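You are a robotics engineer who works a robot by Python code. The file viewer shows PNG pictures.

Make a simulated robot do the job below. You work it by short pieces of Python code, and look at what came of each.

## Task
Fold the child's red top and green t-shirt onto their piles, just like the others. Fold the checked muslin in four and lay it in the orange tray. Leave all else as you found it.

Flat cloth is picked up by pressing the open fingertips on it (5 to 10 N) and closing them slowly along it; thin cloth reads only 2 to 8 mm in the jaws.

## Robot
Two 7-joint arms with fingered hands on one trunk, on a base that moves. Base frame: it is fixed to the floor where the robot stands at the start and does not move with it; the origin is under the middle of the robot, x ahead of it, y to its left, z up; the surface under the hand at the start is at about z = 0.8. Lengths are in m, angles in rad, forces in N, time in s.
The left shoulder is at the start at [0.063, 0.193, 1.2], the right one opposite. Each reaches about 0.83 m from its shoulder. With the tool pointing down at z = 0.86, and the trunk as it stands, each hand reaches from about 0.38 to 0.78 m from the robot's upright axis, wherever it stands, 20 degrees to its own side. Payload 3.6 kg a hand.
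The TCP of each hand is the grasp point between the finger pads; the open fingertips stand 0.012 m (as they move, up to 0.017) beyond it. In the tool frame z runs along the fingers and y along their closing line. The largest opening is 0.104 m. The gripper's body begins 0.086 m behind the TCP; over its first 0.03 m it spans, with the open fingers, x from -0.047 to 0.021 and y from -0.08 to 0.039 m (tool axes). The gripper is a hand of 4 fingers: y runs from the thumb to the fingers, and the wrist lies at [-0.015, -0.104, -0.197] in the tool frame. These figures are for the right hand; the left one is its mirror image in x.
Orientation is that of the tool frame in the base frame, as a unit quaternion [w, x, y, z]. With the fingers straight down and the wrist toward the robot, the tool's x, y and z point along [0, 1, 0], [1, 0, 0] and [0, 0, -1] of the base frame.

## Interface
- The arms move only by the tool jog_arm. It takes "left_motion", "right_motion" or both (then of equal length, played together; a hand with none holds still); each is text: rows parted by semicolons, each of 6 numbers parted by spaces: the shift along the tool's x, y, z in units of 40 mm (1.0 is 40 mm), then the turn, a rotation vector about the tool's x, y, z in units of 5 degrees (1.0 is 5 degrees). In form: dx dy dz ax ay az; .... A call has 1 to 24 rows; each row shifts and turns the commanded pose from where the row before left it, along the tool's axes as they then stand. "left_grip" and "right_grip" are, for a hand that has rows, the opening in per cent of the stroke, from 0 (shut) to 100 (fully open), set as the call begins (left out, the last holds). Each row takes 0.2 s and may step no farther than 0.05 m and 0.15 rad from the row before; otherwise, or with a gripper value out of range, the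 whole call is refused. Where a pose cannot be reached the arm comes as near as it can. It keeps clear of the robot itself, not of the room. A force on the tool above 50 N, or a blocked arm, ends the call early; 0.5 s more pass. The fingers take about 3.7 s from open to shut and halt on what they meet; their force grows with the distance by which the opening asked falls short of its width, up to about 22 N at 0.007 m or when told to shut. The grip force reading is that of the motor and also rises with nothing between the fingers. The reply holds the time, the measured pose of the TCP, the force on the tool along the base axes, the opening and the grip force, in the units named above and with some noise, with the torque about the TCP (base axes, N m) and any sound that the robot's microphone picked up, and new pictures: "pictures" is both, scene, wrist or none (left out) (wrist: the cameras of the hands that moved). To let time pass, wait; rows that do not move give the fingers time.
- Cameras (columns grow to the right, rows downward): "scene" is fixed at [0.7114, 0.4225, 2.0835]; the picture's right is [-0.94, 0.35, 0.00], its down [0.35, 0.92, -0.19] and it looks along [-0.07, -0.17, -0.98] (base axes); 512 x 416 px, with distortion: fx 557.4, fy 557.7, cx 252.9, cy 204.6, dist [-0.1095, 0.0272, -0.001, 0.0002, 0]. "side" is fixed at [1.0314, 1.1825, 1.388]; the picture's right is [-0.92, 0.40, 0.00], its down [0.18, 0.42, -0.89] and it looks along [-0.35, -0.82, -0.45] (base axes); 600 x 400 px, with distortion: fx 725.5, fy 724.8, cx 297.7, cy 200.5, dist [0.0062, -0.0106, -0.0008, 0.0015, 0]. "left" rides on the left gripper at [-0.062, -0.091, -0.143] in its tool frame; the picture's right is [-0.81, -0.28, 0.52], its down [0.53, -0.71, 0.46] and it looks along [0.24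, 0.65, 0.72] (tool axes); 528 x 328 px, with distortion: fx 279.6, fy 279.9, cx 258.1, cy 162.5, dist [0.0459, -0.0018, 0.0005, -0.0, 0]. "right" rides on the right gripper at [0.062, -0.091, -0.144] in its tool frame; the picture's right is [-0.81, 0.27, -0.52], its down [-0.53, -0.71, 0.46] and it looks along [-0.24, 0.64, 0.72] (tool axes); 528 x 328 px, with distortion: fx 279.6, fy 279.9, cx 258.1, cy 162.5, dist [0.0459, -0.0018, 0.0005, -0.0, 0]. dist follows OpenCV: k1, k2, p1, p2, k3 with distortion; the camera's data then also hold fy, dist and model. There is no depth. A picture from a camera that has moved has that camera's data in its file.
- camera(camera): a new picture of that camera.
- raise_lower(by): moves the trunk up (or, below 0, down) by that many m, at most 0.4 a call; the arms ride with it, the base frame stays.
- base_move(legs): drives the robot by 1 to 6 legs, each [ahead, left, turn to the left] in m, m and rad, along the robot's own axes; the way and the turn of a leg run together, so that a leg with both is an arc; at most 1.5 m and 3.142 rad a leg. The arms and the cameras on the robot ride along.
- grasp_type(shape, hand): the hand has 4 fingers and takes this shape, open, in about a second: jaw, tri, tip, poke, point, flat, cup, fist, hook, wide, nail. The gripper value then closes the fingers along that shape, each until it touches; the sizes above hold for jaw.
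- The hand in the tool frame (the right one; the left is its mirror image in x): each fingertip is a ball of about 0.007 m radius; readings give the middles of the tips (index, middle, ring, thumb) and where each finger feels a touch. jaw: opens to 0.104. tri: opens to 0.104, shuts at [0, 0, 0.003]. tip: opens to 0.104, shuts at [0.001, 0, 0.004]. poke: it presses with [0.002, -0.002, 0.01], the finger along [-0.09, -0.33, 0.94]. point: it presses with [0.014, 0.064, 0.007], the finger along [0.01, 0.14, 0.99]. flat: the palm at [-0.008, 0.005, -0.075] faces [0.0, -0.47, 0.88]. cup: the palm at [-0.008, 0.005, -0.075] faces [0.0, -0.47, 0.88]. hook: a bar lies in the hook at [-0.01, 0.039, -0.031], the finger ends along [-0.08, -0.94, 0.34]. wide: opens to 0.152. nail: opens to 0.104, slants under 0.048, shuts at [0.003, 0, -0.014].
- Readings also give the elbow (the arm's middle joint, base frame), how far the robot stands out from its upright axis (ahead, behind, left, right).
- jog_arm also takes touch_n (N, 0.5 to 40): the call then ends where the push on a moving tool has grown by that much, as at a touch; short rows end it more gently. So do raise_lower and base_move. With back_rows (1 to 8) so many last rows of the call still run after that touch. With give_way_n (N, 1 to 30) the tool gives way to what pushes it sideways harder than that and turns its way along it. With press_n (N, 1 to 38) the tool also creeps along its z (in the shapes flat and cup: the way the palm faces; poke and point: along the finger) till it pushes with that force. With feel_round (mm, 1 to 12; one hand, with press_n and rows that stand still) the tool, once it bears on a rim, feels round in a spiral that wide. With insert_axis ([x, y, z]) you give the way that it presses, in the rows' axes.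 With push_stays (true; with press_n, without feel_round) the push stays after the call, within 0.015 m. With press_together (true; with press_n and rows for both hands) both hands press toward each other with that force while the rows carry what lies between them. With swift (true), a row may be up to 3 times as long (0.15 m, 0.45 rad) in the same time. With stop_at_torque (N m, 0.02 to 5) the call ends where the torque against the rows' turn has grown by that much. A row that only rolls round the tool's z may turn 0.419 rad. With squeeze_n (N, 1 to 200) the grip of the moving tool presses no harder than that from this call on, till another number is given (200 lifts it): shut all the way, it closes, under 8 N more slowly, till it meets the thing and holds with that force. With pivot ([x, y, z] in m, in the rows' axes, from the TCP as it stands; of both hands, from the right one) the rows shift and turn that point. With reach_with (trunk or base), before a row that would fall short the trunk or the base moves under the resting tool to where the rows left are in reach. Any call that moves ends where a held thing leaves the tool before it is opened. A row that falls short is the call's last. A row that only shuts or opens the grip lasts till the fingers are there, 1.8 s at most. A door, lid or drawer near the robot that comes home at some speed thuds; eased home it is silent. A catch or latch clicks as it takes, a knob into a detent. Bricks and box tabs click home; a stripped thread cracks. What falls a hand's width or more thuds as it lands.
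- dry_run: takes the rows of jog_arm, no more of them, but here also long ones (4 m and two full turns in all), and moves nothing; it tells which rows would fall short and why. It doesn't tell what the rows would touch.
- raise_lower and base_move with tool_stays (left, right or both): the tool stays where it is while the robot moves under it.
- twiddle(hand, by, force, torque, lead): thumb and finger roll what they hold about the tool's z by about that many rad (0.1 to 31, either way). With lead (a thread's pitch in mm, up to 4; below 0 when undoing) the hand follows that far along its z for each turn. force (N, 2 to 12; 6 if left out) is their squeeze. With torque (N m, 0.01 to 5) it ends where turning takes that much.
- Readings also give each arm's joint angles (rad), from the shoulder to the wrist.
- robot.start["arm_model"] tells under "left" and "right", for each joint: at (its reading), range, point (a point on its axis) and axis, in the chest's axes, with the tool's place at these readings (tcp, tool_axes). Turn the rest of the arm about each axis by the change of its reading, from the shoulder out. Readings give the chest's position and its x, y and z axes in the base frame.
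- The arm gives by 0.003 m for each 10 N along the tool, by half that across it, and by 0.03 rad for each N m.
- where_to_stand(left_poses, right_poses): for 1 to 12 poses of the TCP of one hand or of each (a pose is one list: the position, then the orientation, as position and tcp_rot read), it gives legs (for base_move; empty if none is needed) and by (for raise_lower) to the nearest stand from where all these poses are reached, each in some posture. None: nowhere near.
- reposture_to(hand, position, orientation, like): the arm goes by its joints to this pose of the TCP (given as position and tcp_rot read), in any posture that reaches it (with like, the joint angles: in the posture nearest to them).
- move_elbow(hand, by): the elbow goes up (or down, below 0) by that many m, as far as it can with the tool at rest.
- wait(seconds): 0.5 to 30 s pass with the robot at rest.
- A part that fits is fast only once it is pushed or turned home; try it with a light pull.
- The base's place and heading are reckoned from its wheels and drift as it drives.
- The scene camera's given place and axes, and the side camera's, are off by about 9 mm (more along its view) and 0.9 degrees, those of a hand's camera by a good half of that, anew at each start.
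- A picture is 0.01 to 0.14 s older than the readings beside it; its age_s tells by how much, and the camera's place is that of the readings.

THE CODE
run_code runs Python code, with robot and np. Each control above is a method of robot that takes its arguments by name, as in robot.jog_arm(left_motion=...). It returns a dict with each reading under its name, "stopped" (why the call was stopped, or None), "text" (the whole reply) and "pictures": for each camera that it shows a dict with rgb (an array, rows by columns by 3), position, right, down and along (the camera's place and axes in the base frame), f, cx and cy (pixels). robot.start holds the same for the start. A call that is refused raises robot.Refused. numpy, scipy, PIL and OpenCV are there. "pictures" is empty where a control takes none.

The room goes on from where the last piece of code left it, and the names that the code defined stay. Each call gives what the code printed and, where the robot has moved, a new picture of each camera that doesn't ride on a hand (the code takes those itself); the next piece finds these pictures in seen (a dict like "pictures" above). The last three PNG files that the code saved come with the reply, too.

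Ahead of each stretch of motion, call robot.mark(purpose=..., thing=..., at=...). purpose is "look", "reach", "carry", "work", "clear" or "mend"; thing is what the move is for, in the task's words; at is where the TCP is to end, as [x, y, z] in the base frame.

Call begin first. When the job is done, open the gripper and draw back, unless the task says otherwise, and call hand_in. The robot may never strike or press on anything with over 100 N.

Request:
begin()

```text
The code runs in /workdir/runs/start0.
time: 0.0
left_position: [0.3571, 0.3418, 1.0174]
left_tcp_rot: [-0.001, 0.707, 0.707, -0.001]
left_contact_force: [0.0, 0.0, 0.0]
left_ft_torque: [0.0, 0.0, 0.0]
left_opening: 0.1037
left_grip_force: 0.0
left_shape: jaw
left_fingertips: [[-0.0064, 0.0576, 0.0028], [0.0115, 0.0591, 0.0037], [0.0275, 0.0597, -0.0004], [-0.0002, -0.0588, 0.0015]]
left_joint angles: [0.305, 0.897, 0.623, 2.477, 1.075, -1.768, 0.41]
left_elbow: [0.062, 0.447, 1.018]
right_position: [0.4838, -0.0336, 0.9643]
right_tcp_rot: [0.0, 0.707, 0.707, 0.0]
right_contact_force: [0.0, 0.0, 0.0]
right_ft_torque: [0.0, 0.0, 0.0]
right_opening: 0.1037
right_grip_force: 0.1
right_shape: jaw
right_fingertips: [[0.0053, 0.0575, 0.0033], [-0.0115, 0.0592, 0.0044], [-0.0278, 0.0582, 0.0005], [0.0002, -0.0593, 0.0017]]
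right_joint angles: [1.658, 0.541, -1.318, 2.101, 0.689, -1.689, 1.389]
right_elbow: [0.33, -0.329, 1.109]
trunk travel left (down, up): [-0.432, 0.104]
robot x, y, heading: [0.0012, 0.0029, 0.001]
stands out: [0.56, 0.26, 0.52, 0.4]
chest position: [0.0449, -0.0, 1.2089]
chest axes: [[0.9039, 0.0, -0.4277], [0.0, 1.0, 0.0], [0.4277, 0.0, 0.9039]]
at 0 s; pictures: scene, side
```

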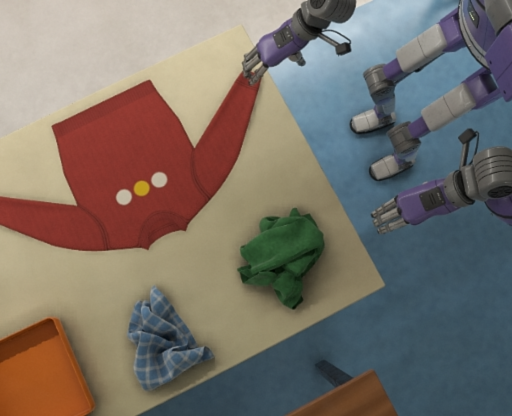

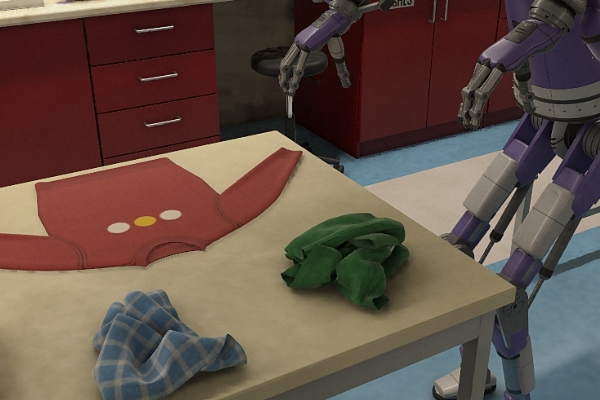

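```python
import numpy as np, cv2, os
from PIL import Image
print(os.getcwd())
print(robot.start.keys())
for k,v in robot.start.items():
    if k not in ('pictures','text'):
        print(k, v)
for c,p in robot.start['pictures'].items():
    print(c,{k:(v if k!='rgb' else v.shape) for k,v in p.items()})
def save(p,name,s=2):
    im=Image.fromarray(p['rgb'] if isinstance(p,dict) else p)
    im=im.resize((int(im.width*s),int(im.height*s)),Image.LANCZOS); im.save(name)
L=robot.camera(camera='left'); R=robot.camera(camera='right')
print(L['text'])
for r in (L,R):
    for c,p in r['pictures'].items():
        print(c,{k:(v if k!='rgb' else v.shape) for k,v in p.items()})
        save(p,f'{c}0.png')
```

```text
/workdir/runs/start0
dict_keys(['stopped', 'text', 'time', 'left_position', 'left_tcp_rot', 'left_contact_force', 'left_ft_torque', 'left_opening', 'left_grip_force', 'left_shape', 'left_fingertips', 'left_joint angles', 'left_elbow', 'right_position', 'right_tcp_rot', 'right_contact_force', 'right_ft_torque', 'right_opening', 'right_grip_force', 'right_shape', 'right_fingertips', 'right_joint angles', 'right_elbow', 'trunk travel left (down, up)', 'robot x, y, heading', 'stands out', 'chest position', 'chest axes', 'pictures', 'arm_model'])
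stopped None
time 0.0
left_position [0.3571, 0.3418, 1.0174]
left_tcp_rot [-0.001, 0.707, 0.707, -0.001]
left_contact_force [0.0, 0.0, 0.0]
left_ft_torque [0.0, 0.0, 0.0]
left_opening 0.1037
left_grip_force 0.0
left_shape jaw
left_fingertips [[-0.0064, 0.0576, 0.0028], [0.0115, 0.0591, 0.0037], [0.0275, 0.0597, -0.0004], [-0.0002, -0.0588, 0.0015]]
left_joint angles [0.305, 0.897, 0.623, 2.477, 1.075, -1.768, 0.41]
left_elbow [0.062, 0.447, 1.018]
right_position [0.4838, -0.0336, 0.9643]
right_tcp_rot [0.0, 0.707, 0.707, 0.0]
right_contact_force [0.0, 0.0, 0.0]
right_ft_torque [0.0, 0.0, 0.0]
right_opening 0.1037
right_grip_force 0.1
right_shape jaw
right_fingertips [[0.0053, 0.0575, 0.0033], [-0.0115, 0.0592, 0.0044], [-0.0278, 0.0582, 0.0005], [0.0002, -0.0593, 0.0017]]
right_joint angles [1.658, 0.541, -1.318, 2.101, 0.689, -1.689, 1.389]
right_elbow [0.33, -0.329, 1.109]
trunk travel left (down, up) [-0.432, 0.104]
robot x, y, heading [0.0012, 0.0029, 0.001]
stands out [0.56, 0.26, 0.52, 0.4]
chest position [0.0449, -0.0, 1.2089]
chest axes [[0.9039, 0.0, -0.4277], [0.0, 1.0, 0.0], [0.4277, 0.0, 0.9039]]
arm_model {'left': {'at': [0.30473, 0.8978, 0.62361, 2.47732, 1.07477, -1.76889, 0.41033], 'range': [[-1.15192, 2.96706], [-0.40143, 2.56563], [-2.56563, 2.56563], [0.03491, 2.51327], [-2.86234, 2.86234], [-2.00713, 2.00713], [-3.00197, 3.00197]], 'point': [[0.02, 0.1246, 0.0], [0.02, 0.1926, 0.0], [0.0375, 0.2658, -0.0557], [0.0969, 0.4472, -0.1657], [0.1376, 0.4335, -0.0791], [0.1857, 0.3569, 0.0946], [0.2343, 0.3569, 0.0689]], 'axis': [[0.0, -1.0, 0.0], [0.9539, 0.0, 0.3], [-0.187, -0.7819, 0.5947], [0.7475, -0.506, -0.4303], [-0.2457, 0.3912, -0.8869], [-0.1869, -0.9169, -0.3527], [-0.8842, 0.0006, 0.467]], 'slides': [False, False, False, False, False, False, False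], 'tcp': [0.3641, 0.3418, -0.0395], 'tool_axes': [[0.0007, 1.0, -0.0001], [0.9051, -0.0006, 0.4251], [0.4251, -0.0003, -0.9051]]}, 'right': {'at': [1.65876, 0.54123, -1.31772, 2.1005, 0.68958, -1.68983, 1.38893], 'range': [[-1.15192, 2.96706], [-0.40143, 2.56563], [-2.56563, 2.56563], [0.03491, 2.51327], [-2.86234, 2.86234], [-2.00713, 2.00713], [-3.00197, 3.00197]], 'point': [[0.02, -0.1246, 0.0], [0.02, -0.1926, 0.0], [0.0999, -0.2408, 0.007], [0.3002, -0.3292, 0.032], [0.3267, -0.2399, 0.0581], [0.3225, -0.0487, 0.1002], [0.3712, -0.0487, 0.0747]], 'axis': [[0.0, -1.0, 0.0], [0.0879, 0.0, -0.9961], [0.8538, -0.5152, 0.0753], [-0.2136, -0.2146, 0.9531], [-0.0217, 0.9764, 0.215], [0.4565, -0.1817, 0.871], [0.8857, 0.0002, -0.4642]], 'slides': [False, False, False, False, False, False, False], 'tcp': [0.5013, -0.0336, -0.0334], 'tool_axes': [[0.0002, 1.0, 0.0008], [0.9038, -0.0005, 0.428], [0.428, 0.0007, -0.9038]]}}
scene {'position': array([0.7114, 0.4225, 2.0835]), 'right': array([-0.9355,  0.3533,  0.    ]), 'down': array([ 0.3471,  0.9191, -0.1863]), 'along': array([-0.0658, -0.1743, -0.9825]), 'f': 557.4, 'cx': 252.9, 'cy': 204.6, 'fy': 557.7, 'dist': array([-0.1095,  0.0272, -0.001 ,  0.0002,  0.    ]), 'model': 'radial', 'age_s': 0.041, 'rgb': (416, 512, 3)}
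right {'position': array([0.3937, 0.0292, 1.1082]), 'right': array([ 0.2747, -0.8109,  0.5169]), 'down': array([-0.7126, -0.5325, -0.4568]), 'along': array([ 0.6456, -0.2428, -0.724 ]), 'f': 279.6, 'cx': 258.1, 'cy': 162.5, 'fy': 279.9, 'dist': array([ 0.0459, -0.0018,  0.0005, -0.    ,  0.    ]), 'model': 'radial', 'age_s': 0.032, 'rgb': (328, 528, 3)}
left {'position': array([0.2671, 0.2801, 1.16  ]), 'right': array([-0.2761, -0.8103, -0.5169]), 'down': array([-0.7141,  0.5329, -0.454 ]), 'along': array([ 0.6434,  0.2437, -0.7258]), 'f': 279.6, 'cx': 258.1, 'cy': 162.5, 'fy': 279.9, 'dist': array([ 0.0459, -0.0018,  0.0005, -0.    ,  0.    ]), 'model': 'radial', 'age_s': 0.046, 'rgb': (328, 528, 3)}
side {'position': array([1.0314, 1.1825, 1.388 ]), 'right': array([-0.9179,  0.3968,  0.    ]), 'down': array([ 0.1798,  0.416 , -0.8914]), 'along': array([-0.3537, -0.8182, -0.4532]), 'f': 725.5, 'cx': 297.7, 'cy': 200.5, 'fy': 724.8, 'dist': array([ 0.0062, -0.0106, -0.0008,  0.0015,  0.    ]), 'model': 'radial', 'age_s': 0.039, 'rgb': (400, 600, 3)}
taken
left {'position': array([0.2671, 0.2801, 1.16  ]), 'right': array([-0.2761, -0.8103, -0.5169]), 'down': array([-0.7141,  0.5329, -0.454 ]), 'along': array([ 0.6434,  0.2437, -0.7258]), 'f': 279.6, 'cx': 258.1, 'cy': 162.5, 'fy': 279.9, 'dist': array([ 0.0459, -0.0018,  0.0005, -0.    ,  0.    ]), 'model': 'radial', 'age_s': 0.046, 'rgb': (328, 528, 3)}
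right {'position': array([0.3937, 0.0292, 1.1082]), 'right': array([ 0.2747, -0.8109,  0.5169]), 'down': array([-0.7126, -0.5325, -0.4568]), 'along': array([ 0.6456, -0.2428, -0.724 ]), 'f': 279.6, 'cx': 258.1, 'cy': 162.5, 'fy': 279.9, 'dist': array([ 0.0459, -0.0018,  0.0005, -0.    ,  0.    ]), 'model': 'radial', 'age_s': 0.032, 'rgb': (328, 528, 3)}
at 0 s; pictures: left0.png, right0.png
```

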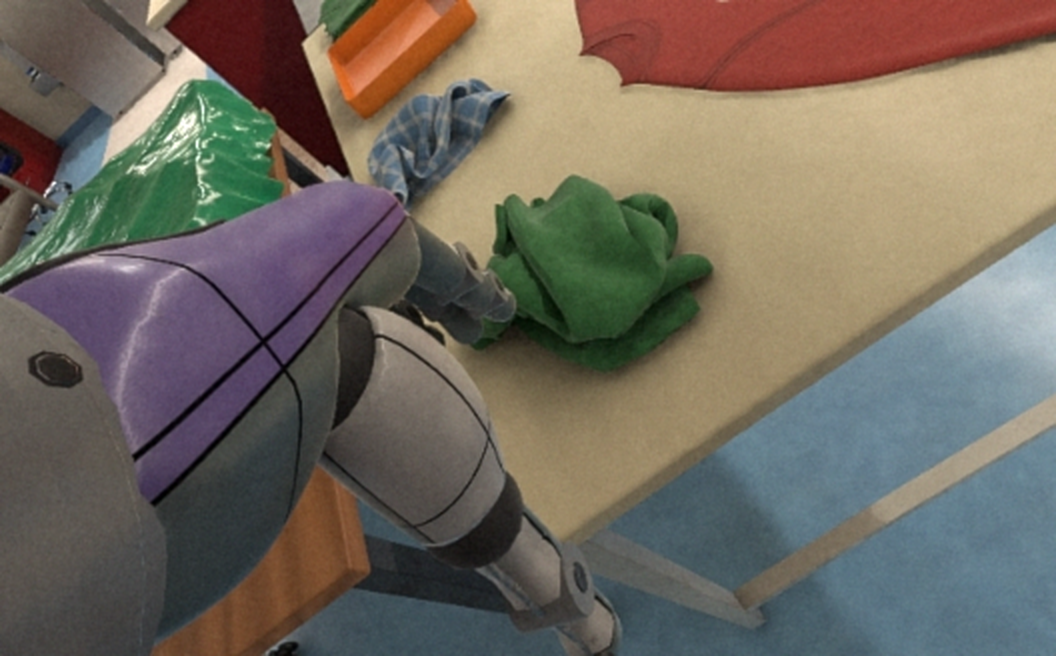

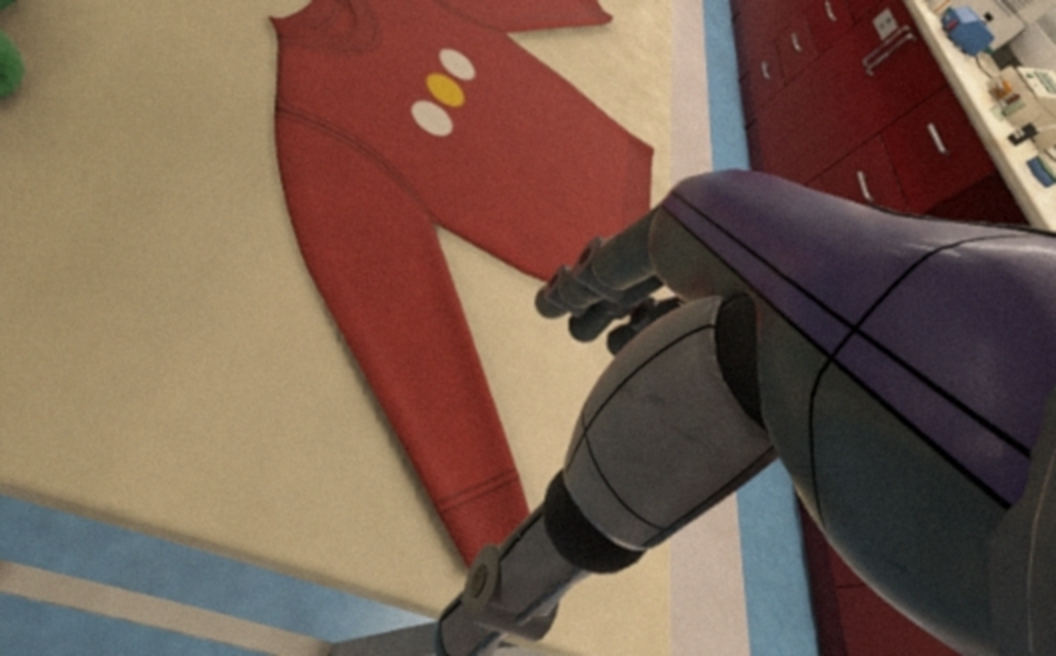

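```python
from scipy.spatial.transform import Rotation as Rot
def camR(p): return np.array([p['right'],p['down'],p['along']])
def Kmat(p): return np.array([[p['f'],0,p['cx']],[0,p['fy'],p['cy']],[0,0,1]])
def proj(p,P):
    P=np.atleast_2d(np.array(P,float)); c=(P-p['position'])@camR(p).T
    z=np.where(c[:,2]>1e-3,c[:,2],np.nan); x=c[:,0]/z; y=c[:,1]/z
    k1,k2,p1,p2,k3=p['dist']; r2=x*x+y*y; d=1+k1*r2+k2*r2**2+k3*r2**3
    xd=x*d+2*p1*x*y+p2*(r2+2*x*x); yd=y*d+p1*(r2+2*y*y)+2*p2*x*y
    out=np.stack([xd*p['f']+p['cx'],yd*p['fy']+p['cy']],1); out[r2>2.5]=np.nan
    return out
def ray(p,uv):
    n=cv2.undistortPoints(np.array([[uv]],float),Kmat(p),np.array(p['dist']))[0,0]
    d=np.array([n[0],n[1],1.])@camR(p); return d/np.linalg.norm(d)
def bp(p,uv,z=0.8):
    d=ray(p,uv); t=(z-p['position'][2])/d[2]; return p['position']+t*d
def tri(obs):
    A=np.zeros((3,3));b=np.zeros(3)
    for p,uv in obs:
        d=ray(p,uv);M=np.eye(3)-np.outer(d,d);A+=M;b+=M@p['position']
    X=np.linalg.solve(A,b)
    return X,[np.linalg.norm(np.cross(X-p['position'],ray(p,uv))) for p,uv in obs]
def ortho(p,xr=(0.3,1.9),yr=(-0.4,0.8),z=0.8,res=0.0015,name=None,grid=0.1):
    # picture: up = +x, left = +y
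    xs=np.arange(xr[1],xr[0],-res); ys=np.arange(yr[1],yr[0],-res)
    Y,X=np.meshgrid(ys,xs); P=np.stack([X.ravel(),Y.ravel(),np.full(X.size,z)],1)
    uv=np.nan_to_num(proj(p,P),nan=-10).astype(np.float32).reshape(len(xs),len(ys),2)
    im=cv2.remap(p['rgb'],uv[...,0],uv[...,1],cv2.INTER_CUBIC)
    if grid:
        ov=im.copy()
        for x in np.arange(np.ceil(xr[0]/grid)*grid,xr[1],grid):
            r=int(round((xr[1]-x)/res)); cv2.line(ov,(0,r),(im.shape[1],r),(255,255,255),1)
        for y in np.arange(np.ceil(yr[0]/grid)*grid,yr[1],grid):
            c=int(round((yr[1]-y)/res)); cv2.line(ov,(c,0),(c,im.shape[0]),(255,255,255),1)
        im=cv2.addWeighted(ov,0.3,im,0.7,0)
        for x in np.arange(np.ceil(xr[0]/grid)*grid,xr[1],grid):
            r=int(round((xr[1]-x)/res)); cv2.putText(im,f'{x:.2f}',(2,r-2),0,0.4,(0,255,255),1)
        for y in np.arange(np.ceil(yr[0]/grid)*grid,yr[1],grid):
            c=int(round((yr[1]-y)/res)); cv2.putText(im,f'{y:.2f}',(c+2,12),0,0.4,(0,255,255),1)
    if name: Image.fromarray(im).save(name)
    return im
P0=robot.start['pictures']
ortho(P0['scene'],name='o_scene.png'); ortho(P0['side'],name='o_side.png'); ortho(P0['left'],name='o_left.png');
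```

```text
at 0 s; pictures: o_scene.png, o_side.png, o_left.png
```

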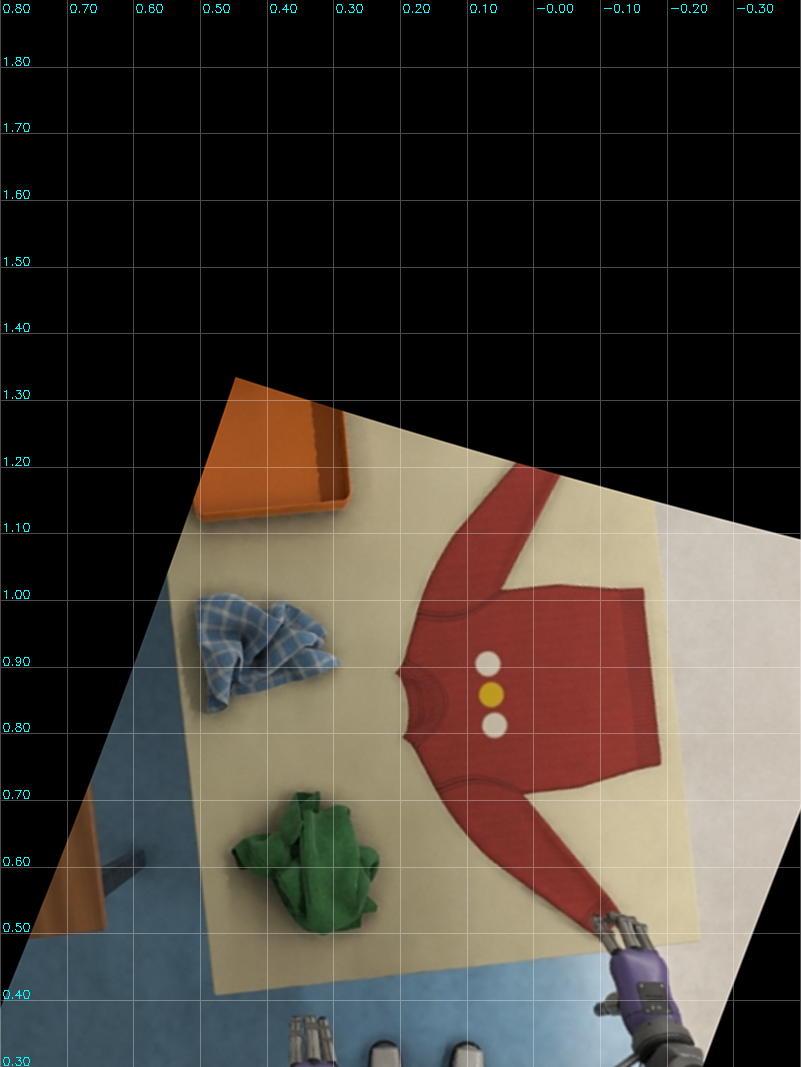

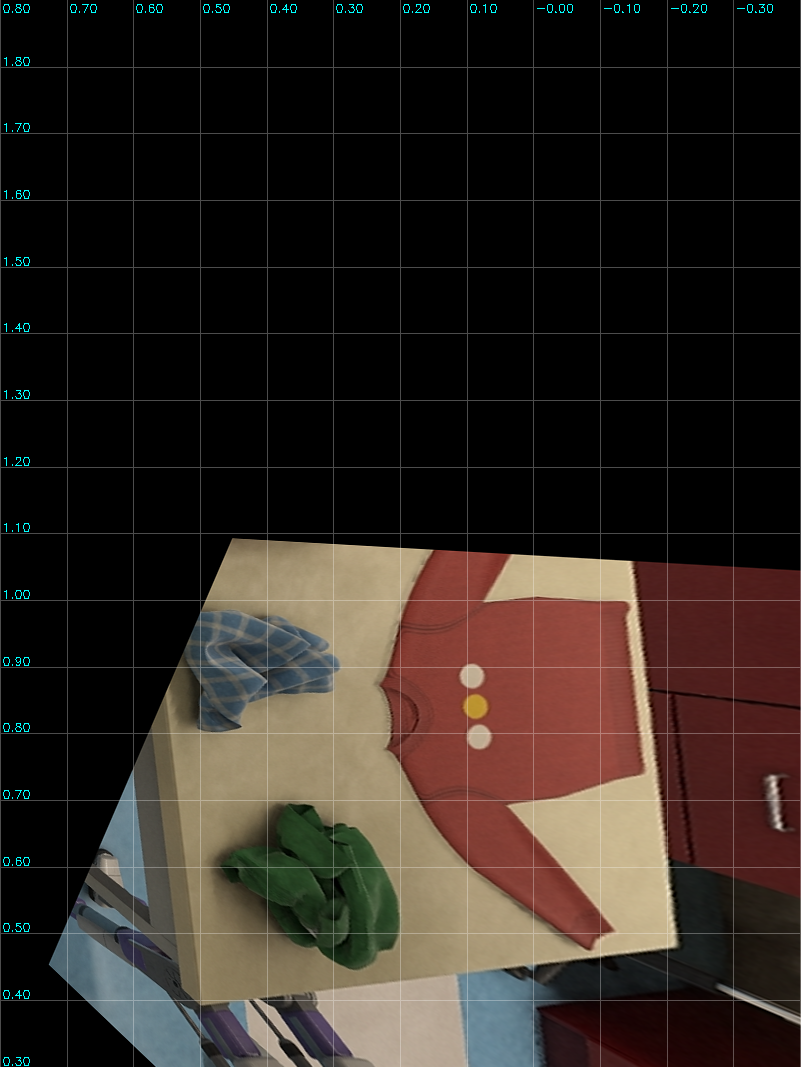

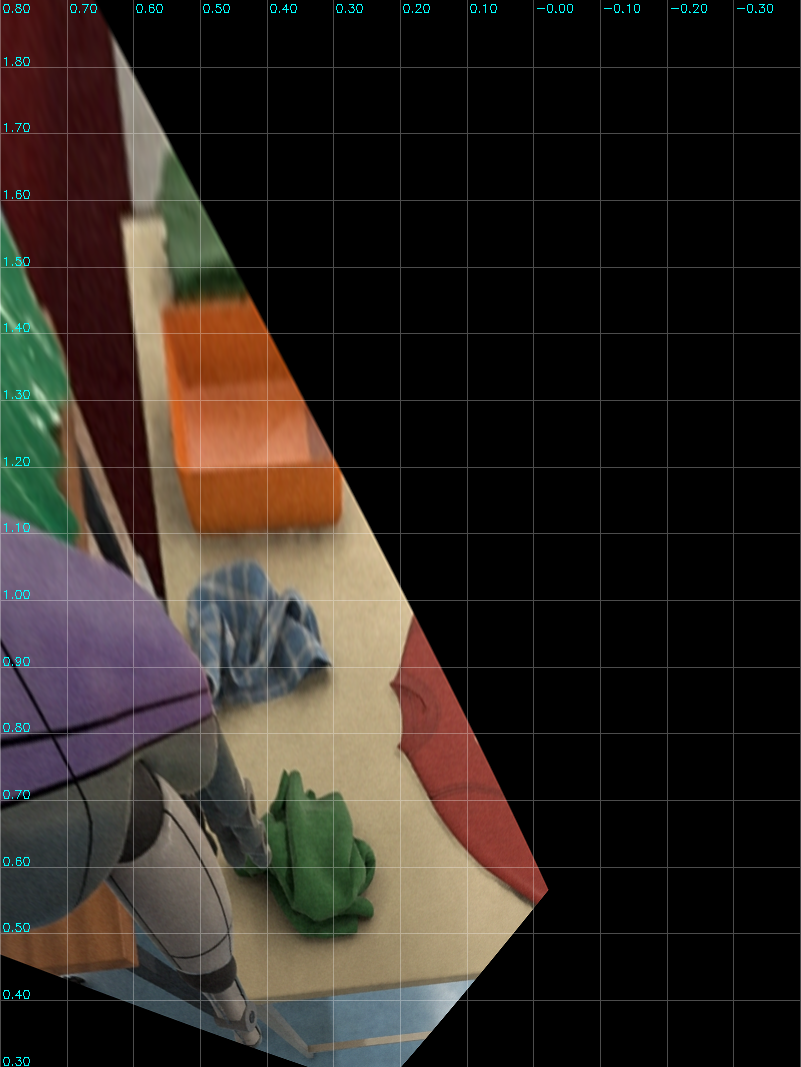

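```python
ortho(P0['side'],xr=(-1.2,2.4),yr=(-2.8,0.8),z=0.0,res=0.004,grid=0.2,name='f_side.png')
ortho(P0['right'],xr=(-0.6,3.0),yr=(-2.8,0.8),z=0.0,res=0.004,grid=0.2,name='f_right.png')
save(P0['side'],'side0.png',2)
```

```text
at 0 s; pictures: f_side.png, f_right.png, side0.png
```

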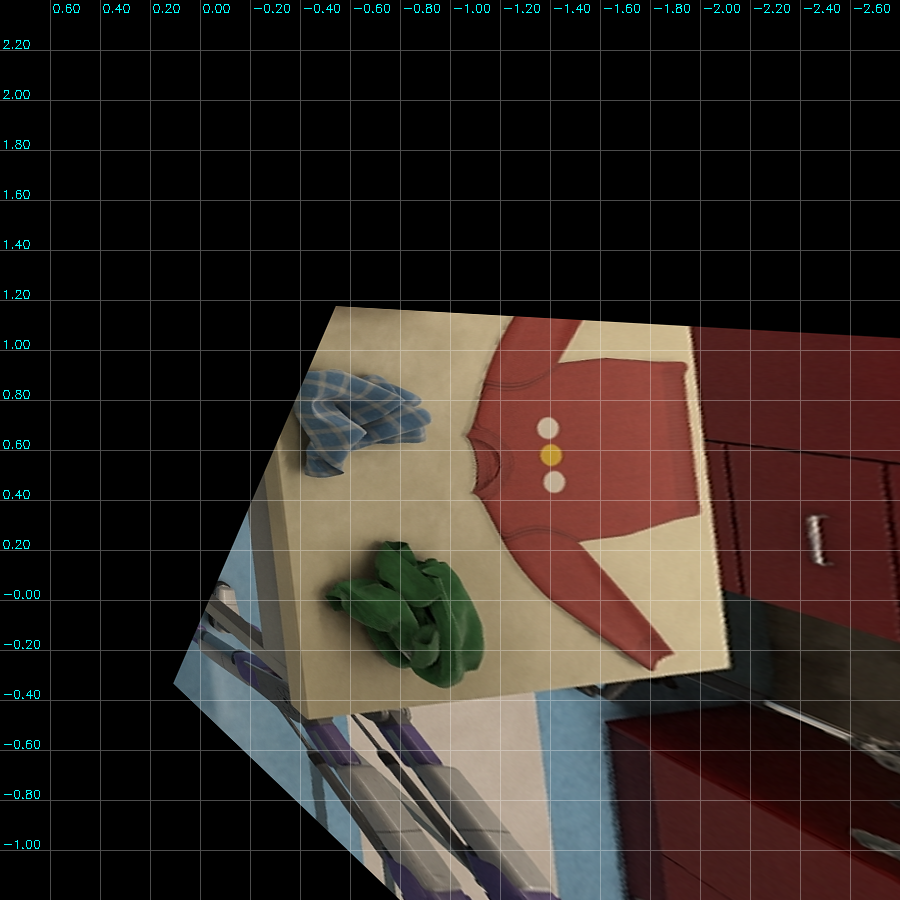

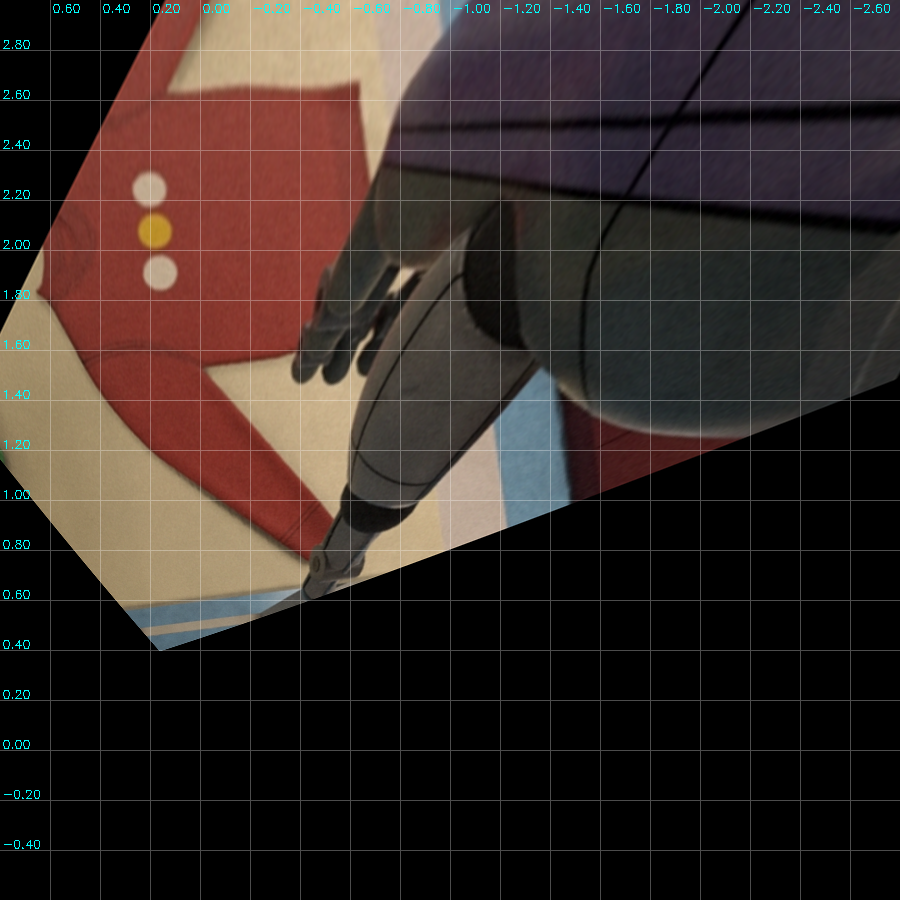

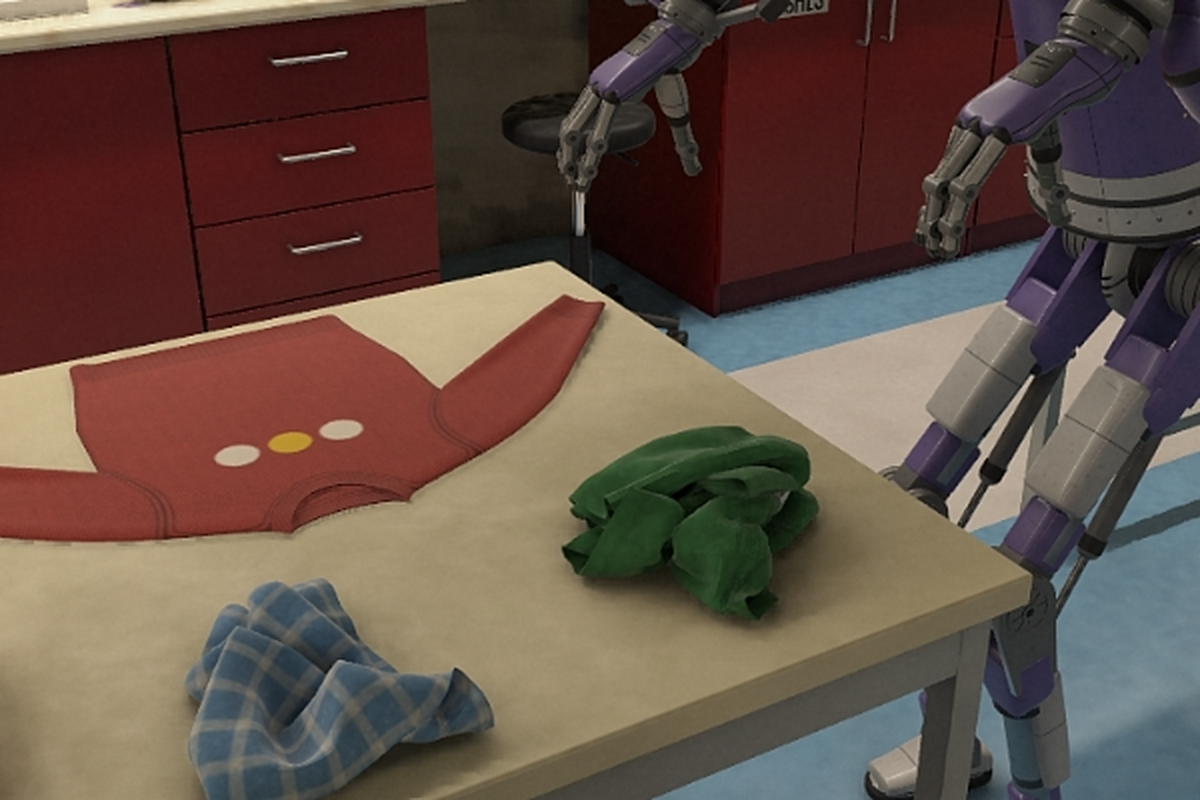

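```python
S=P0['scene'];D=P0['side']
save(S,'scene0.png',2.5)
print('corner near-right',tri([(S,(242.5,25)),(D,(277,130.5))]))
print('corner near-left',tri([(S,(385,285.5)),(D,(515.5,287))]))
print('dot',tri([(S,(141.5,188)),(D,(145.3,221))]))
print('toe R',bp(S,(351,125),0.02),'toe L',bp(S,(370,173),0.02))
print('kneeR',tri([(S,(376,80)),(D,(455,247))]),'kneeL',tri([(S,(402,137)),(D,(508,300))]))
for x,y in [(0.8,0.2),(0.9,0.2),(1.0,0.2),(1.1,0.2)]:
    r=robot.where_to_stand(left_poses=[[x,y,0.82,0,0.7071,0.7071,0]])
    print(x,y,r['text'])
```

```text
corner near-right (array([ 0.47502083, -0.24905543,  0.78577621]), [np.float64(0.010491897807138566), np.float64(0.010491897807138452)])
corner near-left (array([0.39619206, 0.48640549, 0.79166441]), [np.float64(0.011719353935344443), np.float64(0.01171935393534456)])
dot (array([0.84770427, 0.06550435, 0.79120448]), [np.float64(0.011764241019749235), np.float64(0.01176424101974917)])
toe R [ 0.10453982 -0.10347495  0.02      ] toe L [0.11042968 0.09977165 0.02      ]
kneeR (array([ 0.08907183, -0.08334873,  0.47800943]), [np.float64(0.02263322903246922), np.float64(0.022633229032469334)]) kneeL (array([0.07250964, 0.10684347, 0.43761778]), [np.float64(0.02325781683421332), np.float64(0.023257816834213397)])
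0.8 0.2 legs: [[0.15, 0.0, 0.0]]
by: -0.1
0.9 0.2 legs: [[0.3, 0.0, 0.0]]
by: 0.0
1.0 0.2 legs: [[0.3, 0.0, 0.0]]
by: -0.3
1.1 0.2 legs: [[0.3, 0.075, 0.0], [0.0, 0.0, -0.524]]
by: -0.2
at 0 s; pictures: scene, side, scene0.png
```

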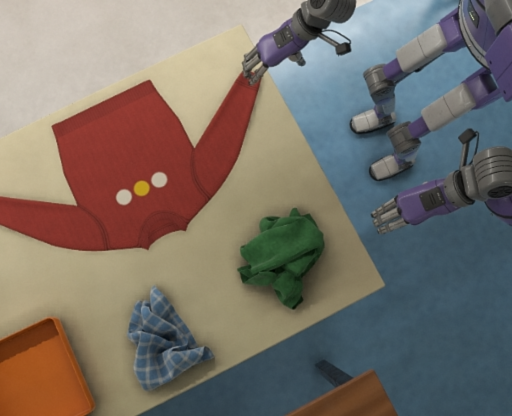

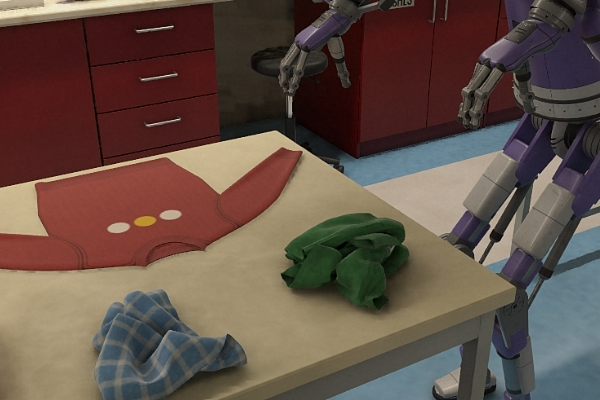

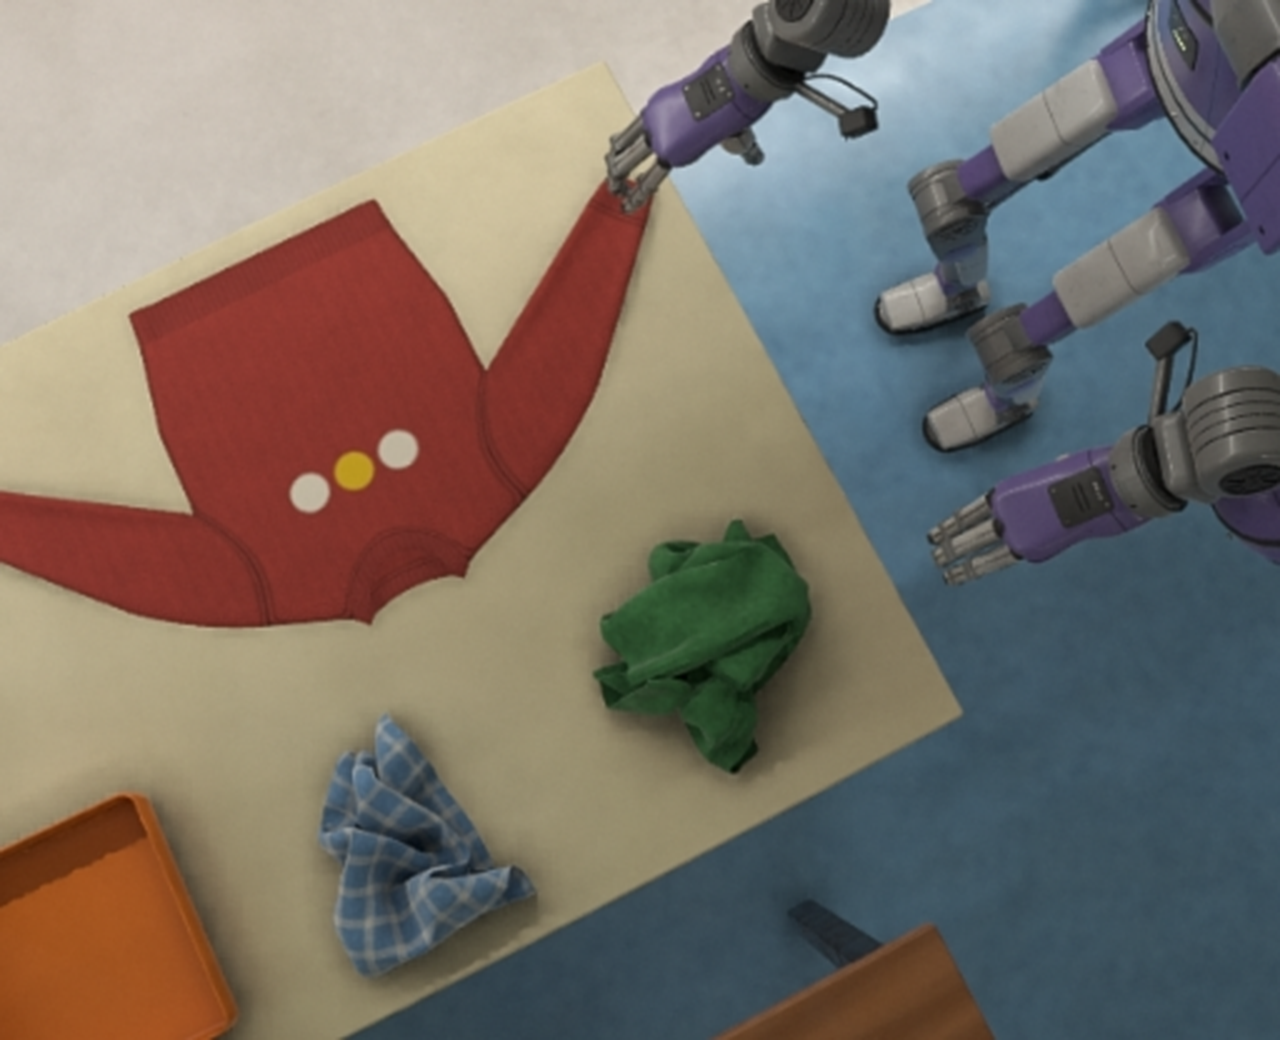

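```python
STATE={'r':robot.start}
def upd(r):
    STATE['r']={**STATE['r'],**{k:v for k,v in r.items() if k not in('pictures',)}}
    return r
def leg_to(a,b):
    dth=b[2]-a[2]; c,s=np.cos(a[2]),np.sin(a[2])
    d=np.array([[c,s],[-s,c]])@(np.array(b[:2])-np.array(a[:2]))
    if abs(dth)>1e-6:
        V=np.array([[np.sin(dth),-(1-np.cos(dth))],[1-np.cos(dth),np.sin(dth)]])/dth
        d=np.linalg.solve(V,d)
    return [float(d[0]),float(d[1]),float(dth)]
a=robot.start['robot x, y, heading']; m=[0.33,-0.62,np.radians(55)]; b=[0.95,-0.55,np.radians(96.3)]
legs=[leg_to(a,m),leg_to(m,b)]; print(legs)
robot.mark(purpose='reach',thing='red top',at=[0.93,-0.07,0.96])
r=upd(robot.base_move(legs=legs)); print(r['text'])
L=robot.camera(camera='left')['pictures']['left']; R=robot.camera(camera='right')['pictures']['right']
save(L,'left1.png'); save(R,'right1.png')
```

```text
[[0.0038184073246496208, -0.732072279346477, 0.9589310885968813], [0.22634815265238103, -0.5961289730636766, 0.7208209810736581]]
time: 12.0
left_position: [0.5453, -0.2215, 1.0176]
left_tcp_rot: [0.0, -0.122, 0.993, -0.002]
left_contact_force: [0.1, 0.3, 0.1]
left_ft_torque: [-0.04, 0.02, 0.01]
left_opening: 0.1037
left_grip_force: 0.1
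left_shape: jaw
left_fingertips: [[-0.0064, 0.0576, 0.0028], [0.0115, 0.0591, 0.0037], [0.0275, 0.0597, -0.0004], [-0.0002, -0.0588, 0.0015]]
left_joint angles: [0.305, 0.897, 0.623, 2.477, 1.075, -1.768, 0.41]
left_elbow: [0.514, -0.534, 1.018]
right_position: [0.8788, -0.0078, 0.9642]
right_tcp_rot: [-0.001, -0.122, 0.993, 0.0]
right_contact_force: [0.1, 0.2, 0.0]
right_ft_torque: [-0.02, 0.03, 0.0]
right_opening: 0.1037
right_grip_force: 0.1
right_shape: jaw
right_fingertips: [[0.0053, 0.0575, 0.0033], [-0.0115, 0.0592, 0.0044], [-0.0278, 0.0582, 0.0005], [0.0002, -0.0593, 0.0017]]
right_joint angles: [1.658, 0.541, -1.318, 2.1, 0.689, -1.689, 1.389]
right_elbow: [1.202, -0.086, 1.109]
trunk travel left (down, up): [-0.432, 0.104]
robot x, y, heading: [0.9588, -0.4892, 1.817]
stands out: [0.56, 0.26, 0.52, 0.4]
chest position: [0.9525, -0.4418, 1.2089]
chest axes: [[-0.2187, 0.877, -0.4279], [-0.9703, -0.2417, 0.0006], [-0.1029, 0.4154, 0.9038]]
cut short: leg 1
at 12 s; pictures: scene, side, left1.png, right1.png
```

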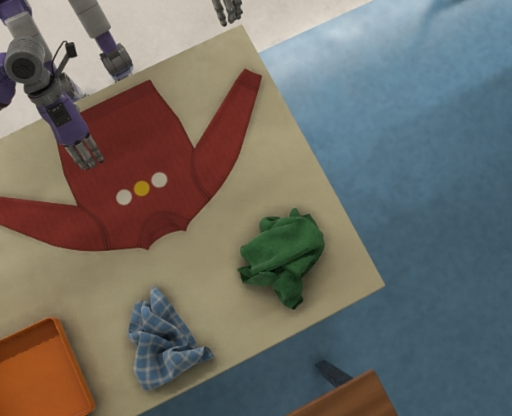

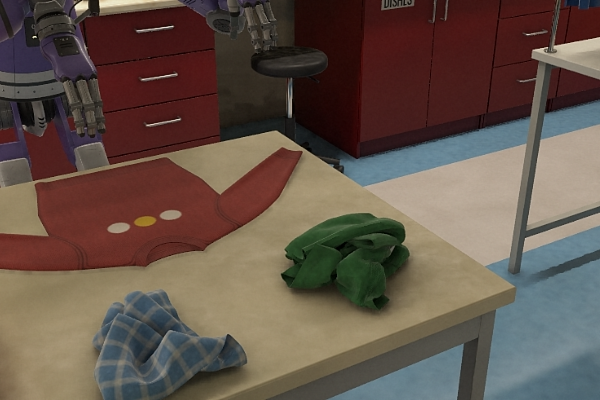

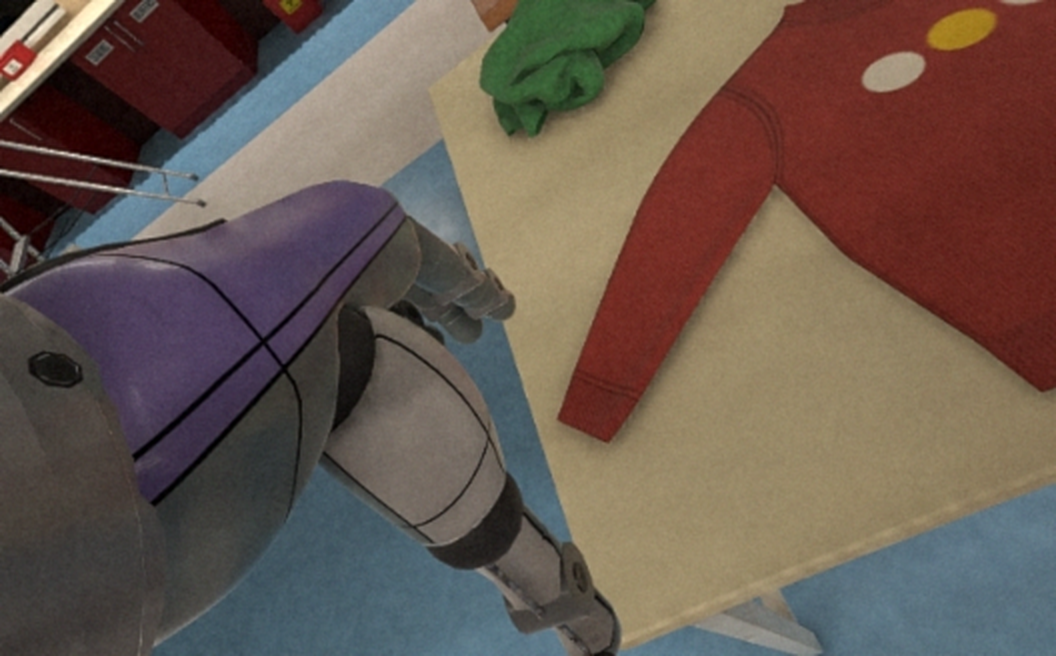

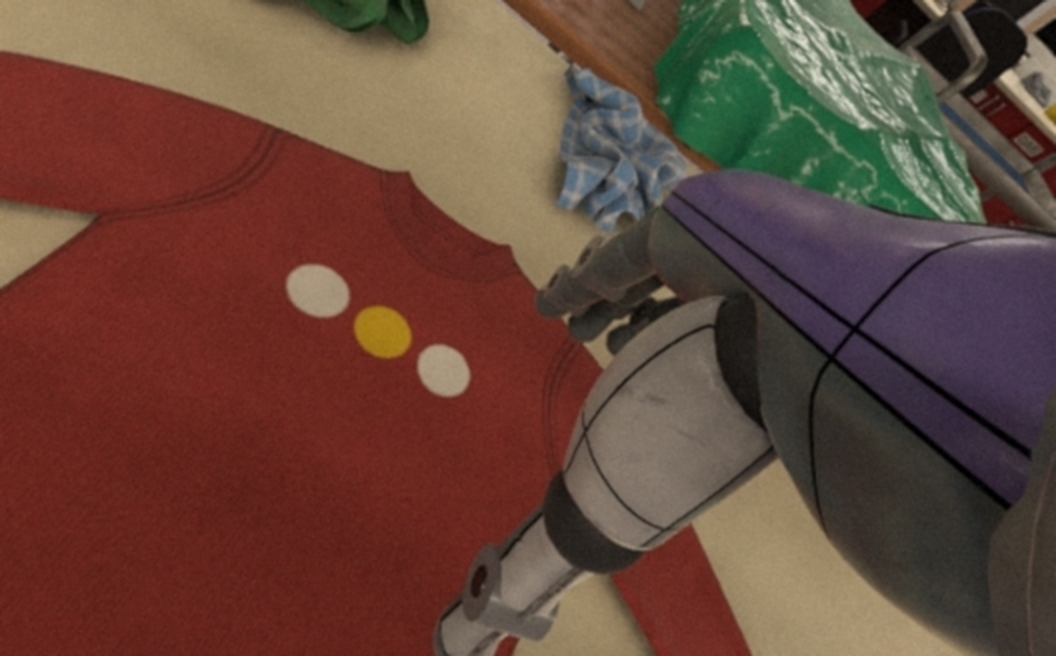

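```python
P1={'left':L,'right':R,'scene':seen['scene'],'side':seen['side']}
kw=dict(xr=(0.35,1.35),yr=(-0.35,0.6),z=0.795,res=0.0012)
ortho(L,name='a.png',**kw); ortho(R,name='b.png',**kw); ortho(P0['right'],name='c.png',**kw);
```

```text
at 12 s; pictures: a.png, b.png, c.png
```

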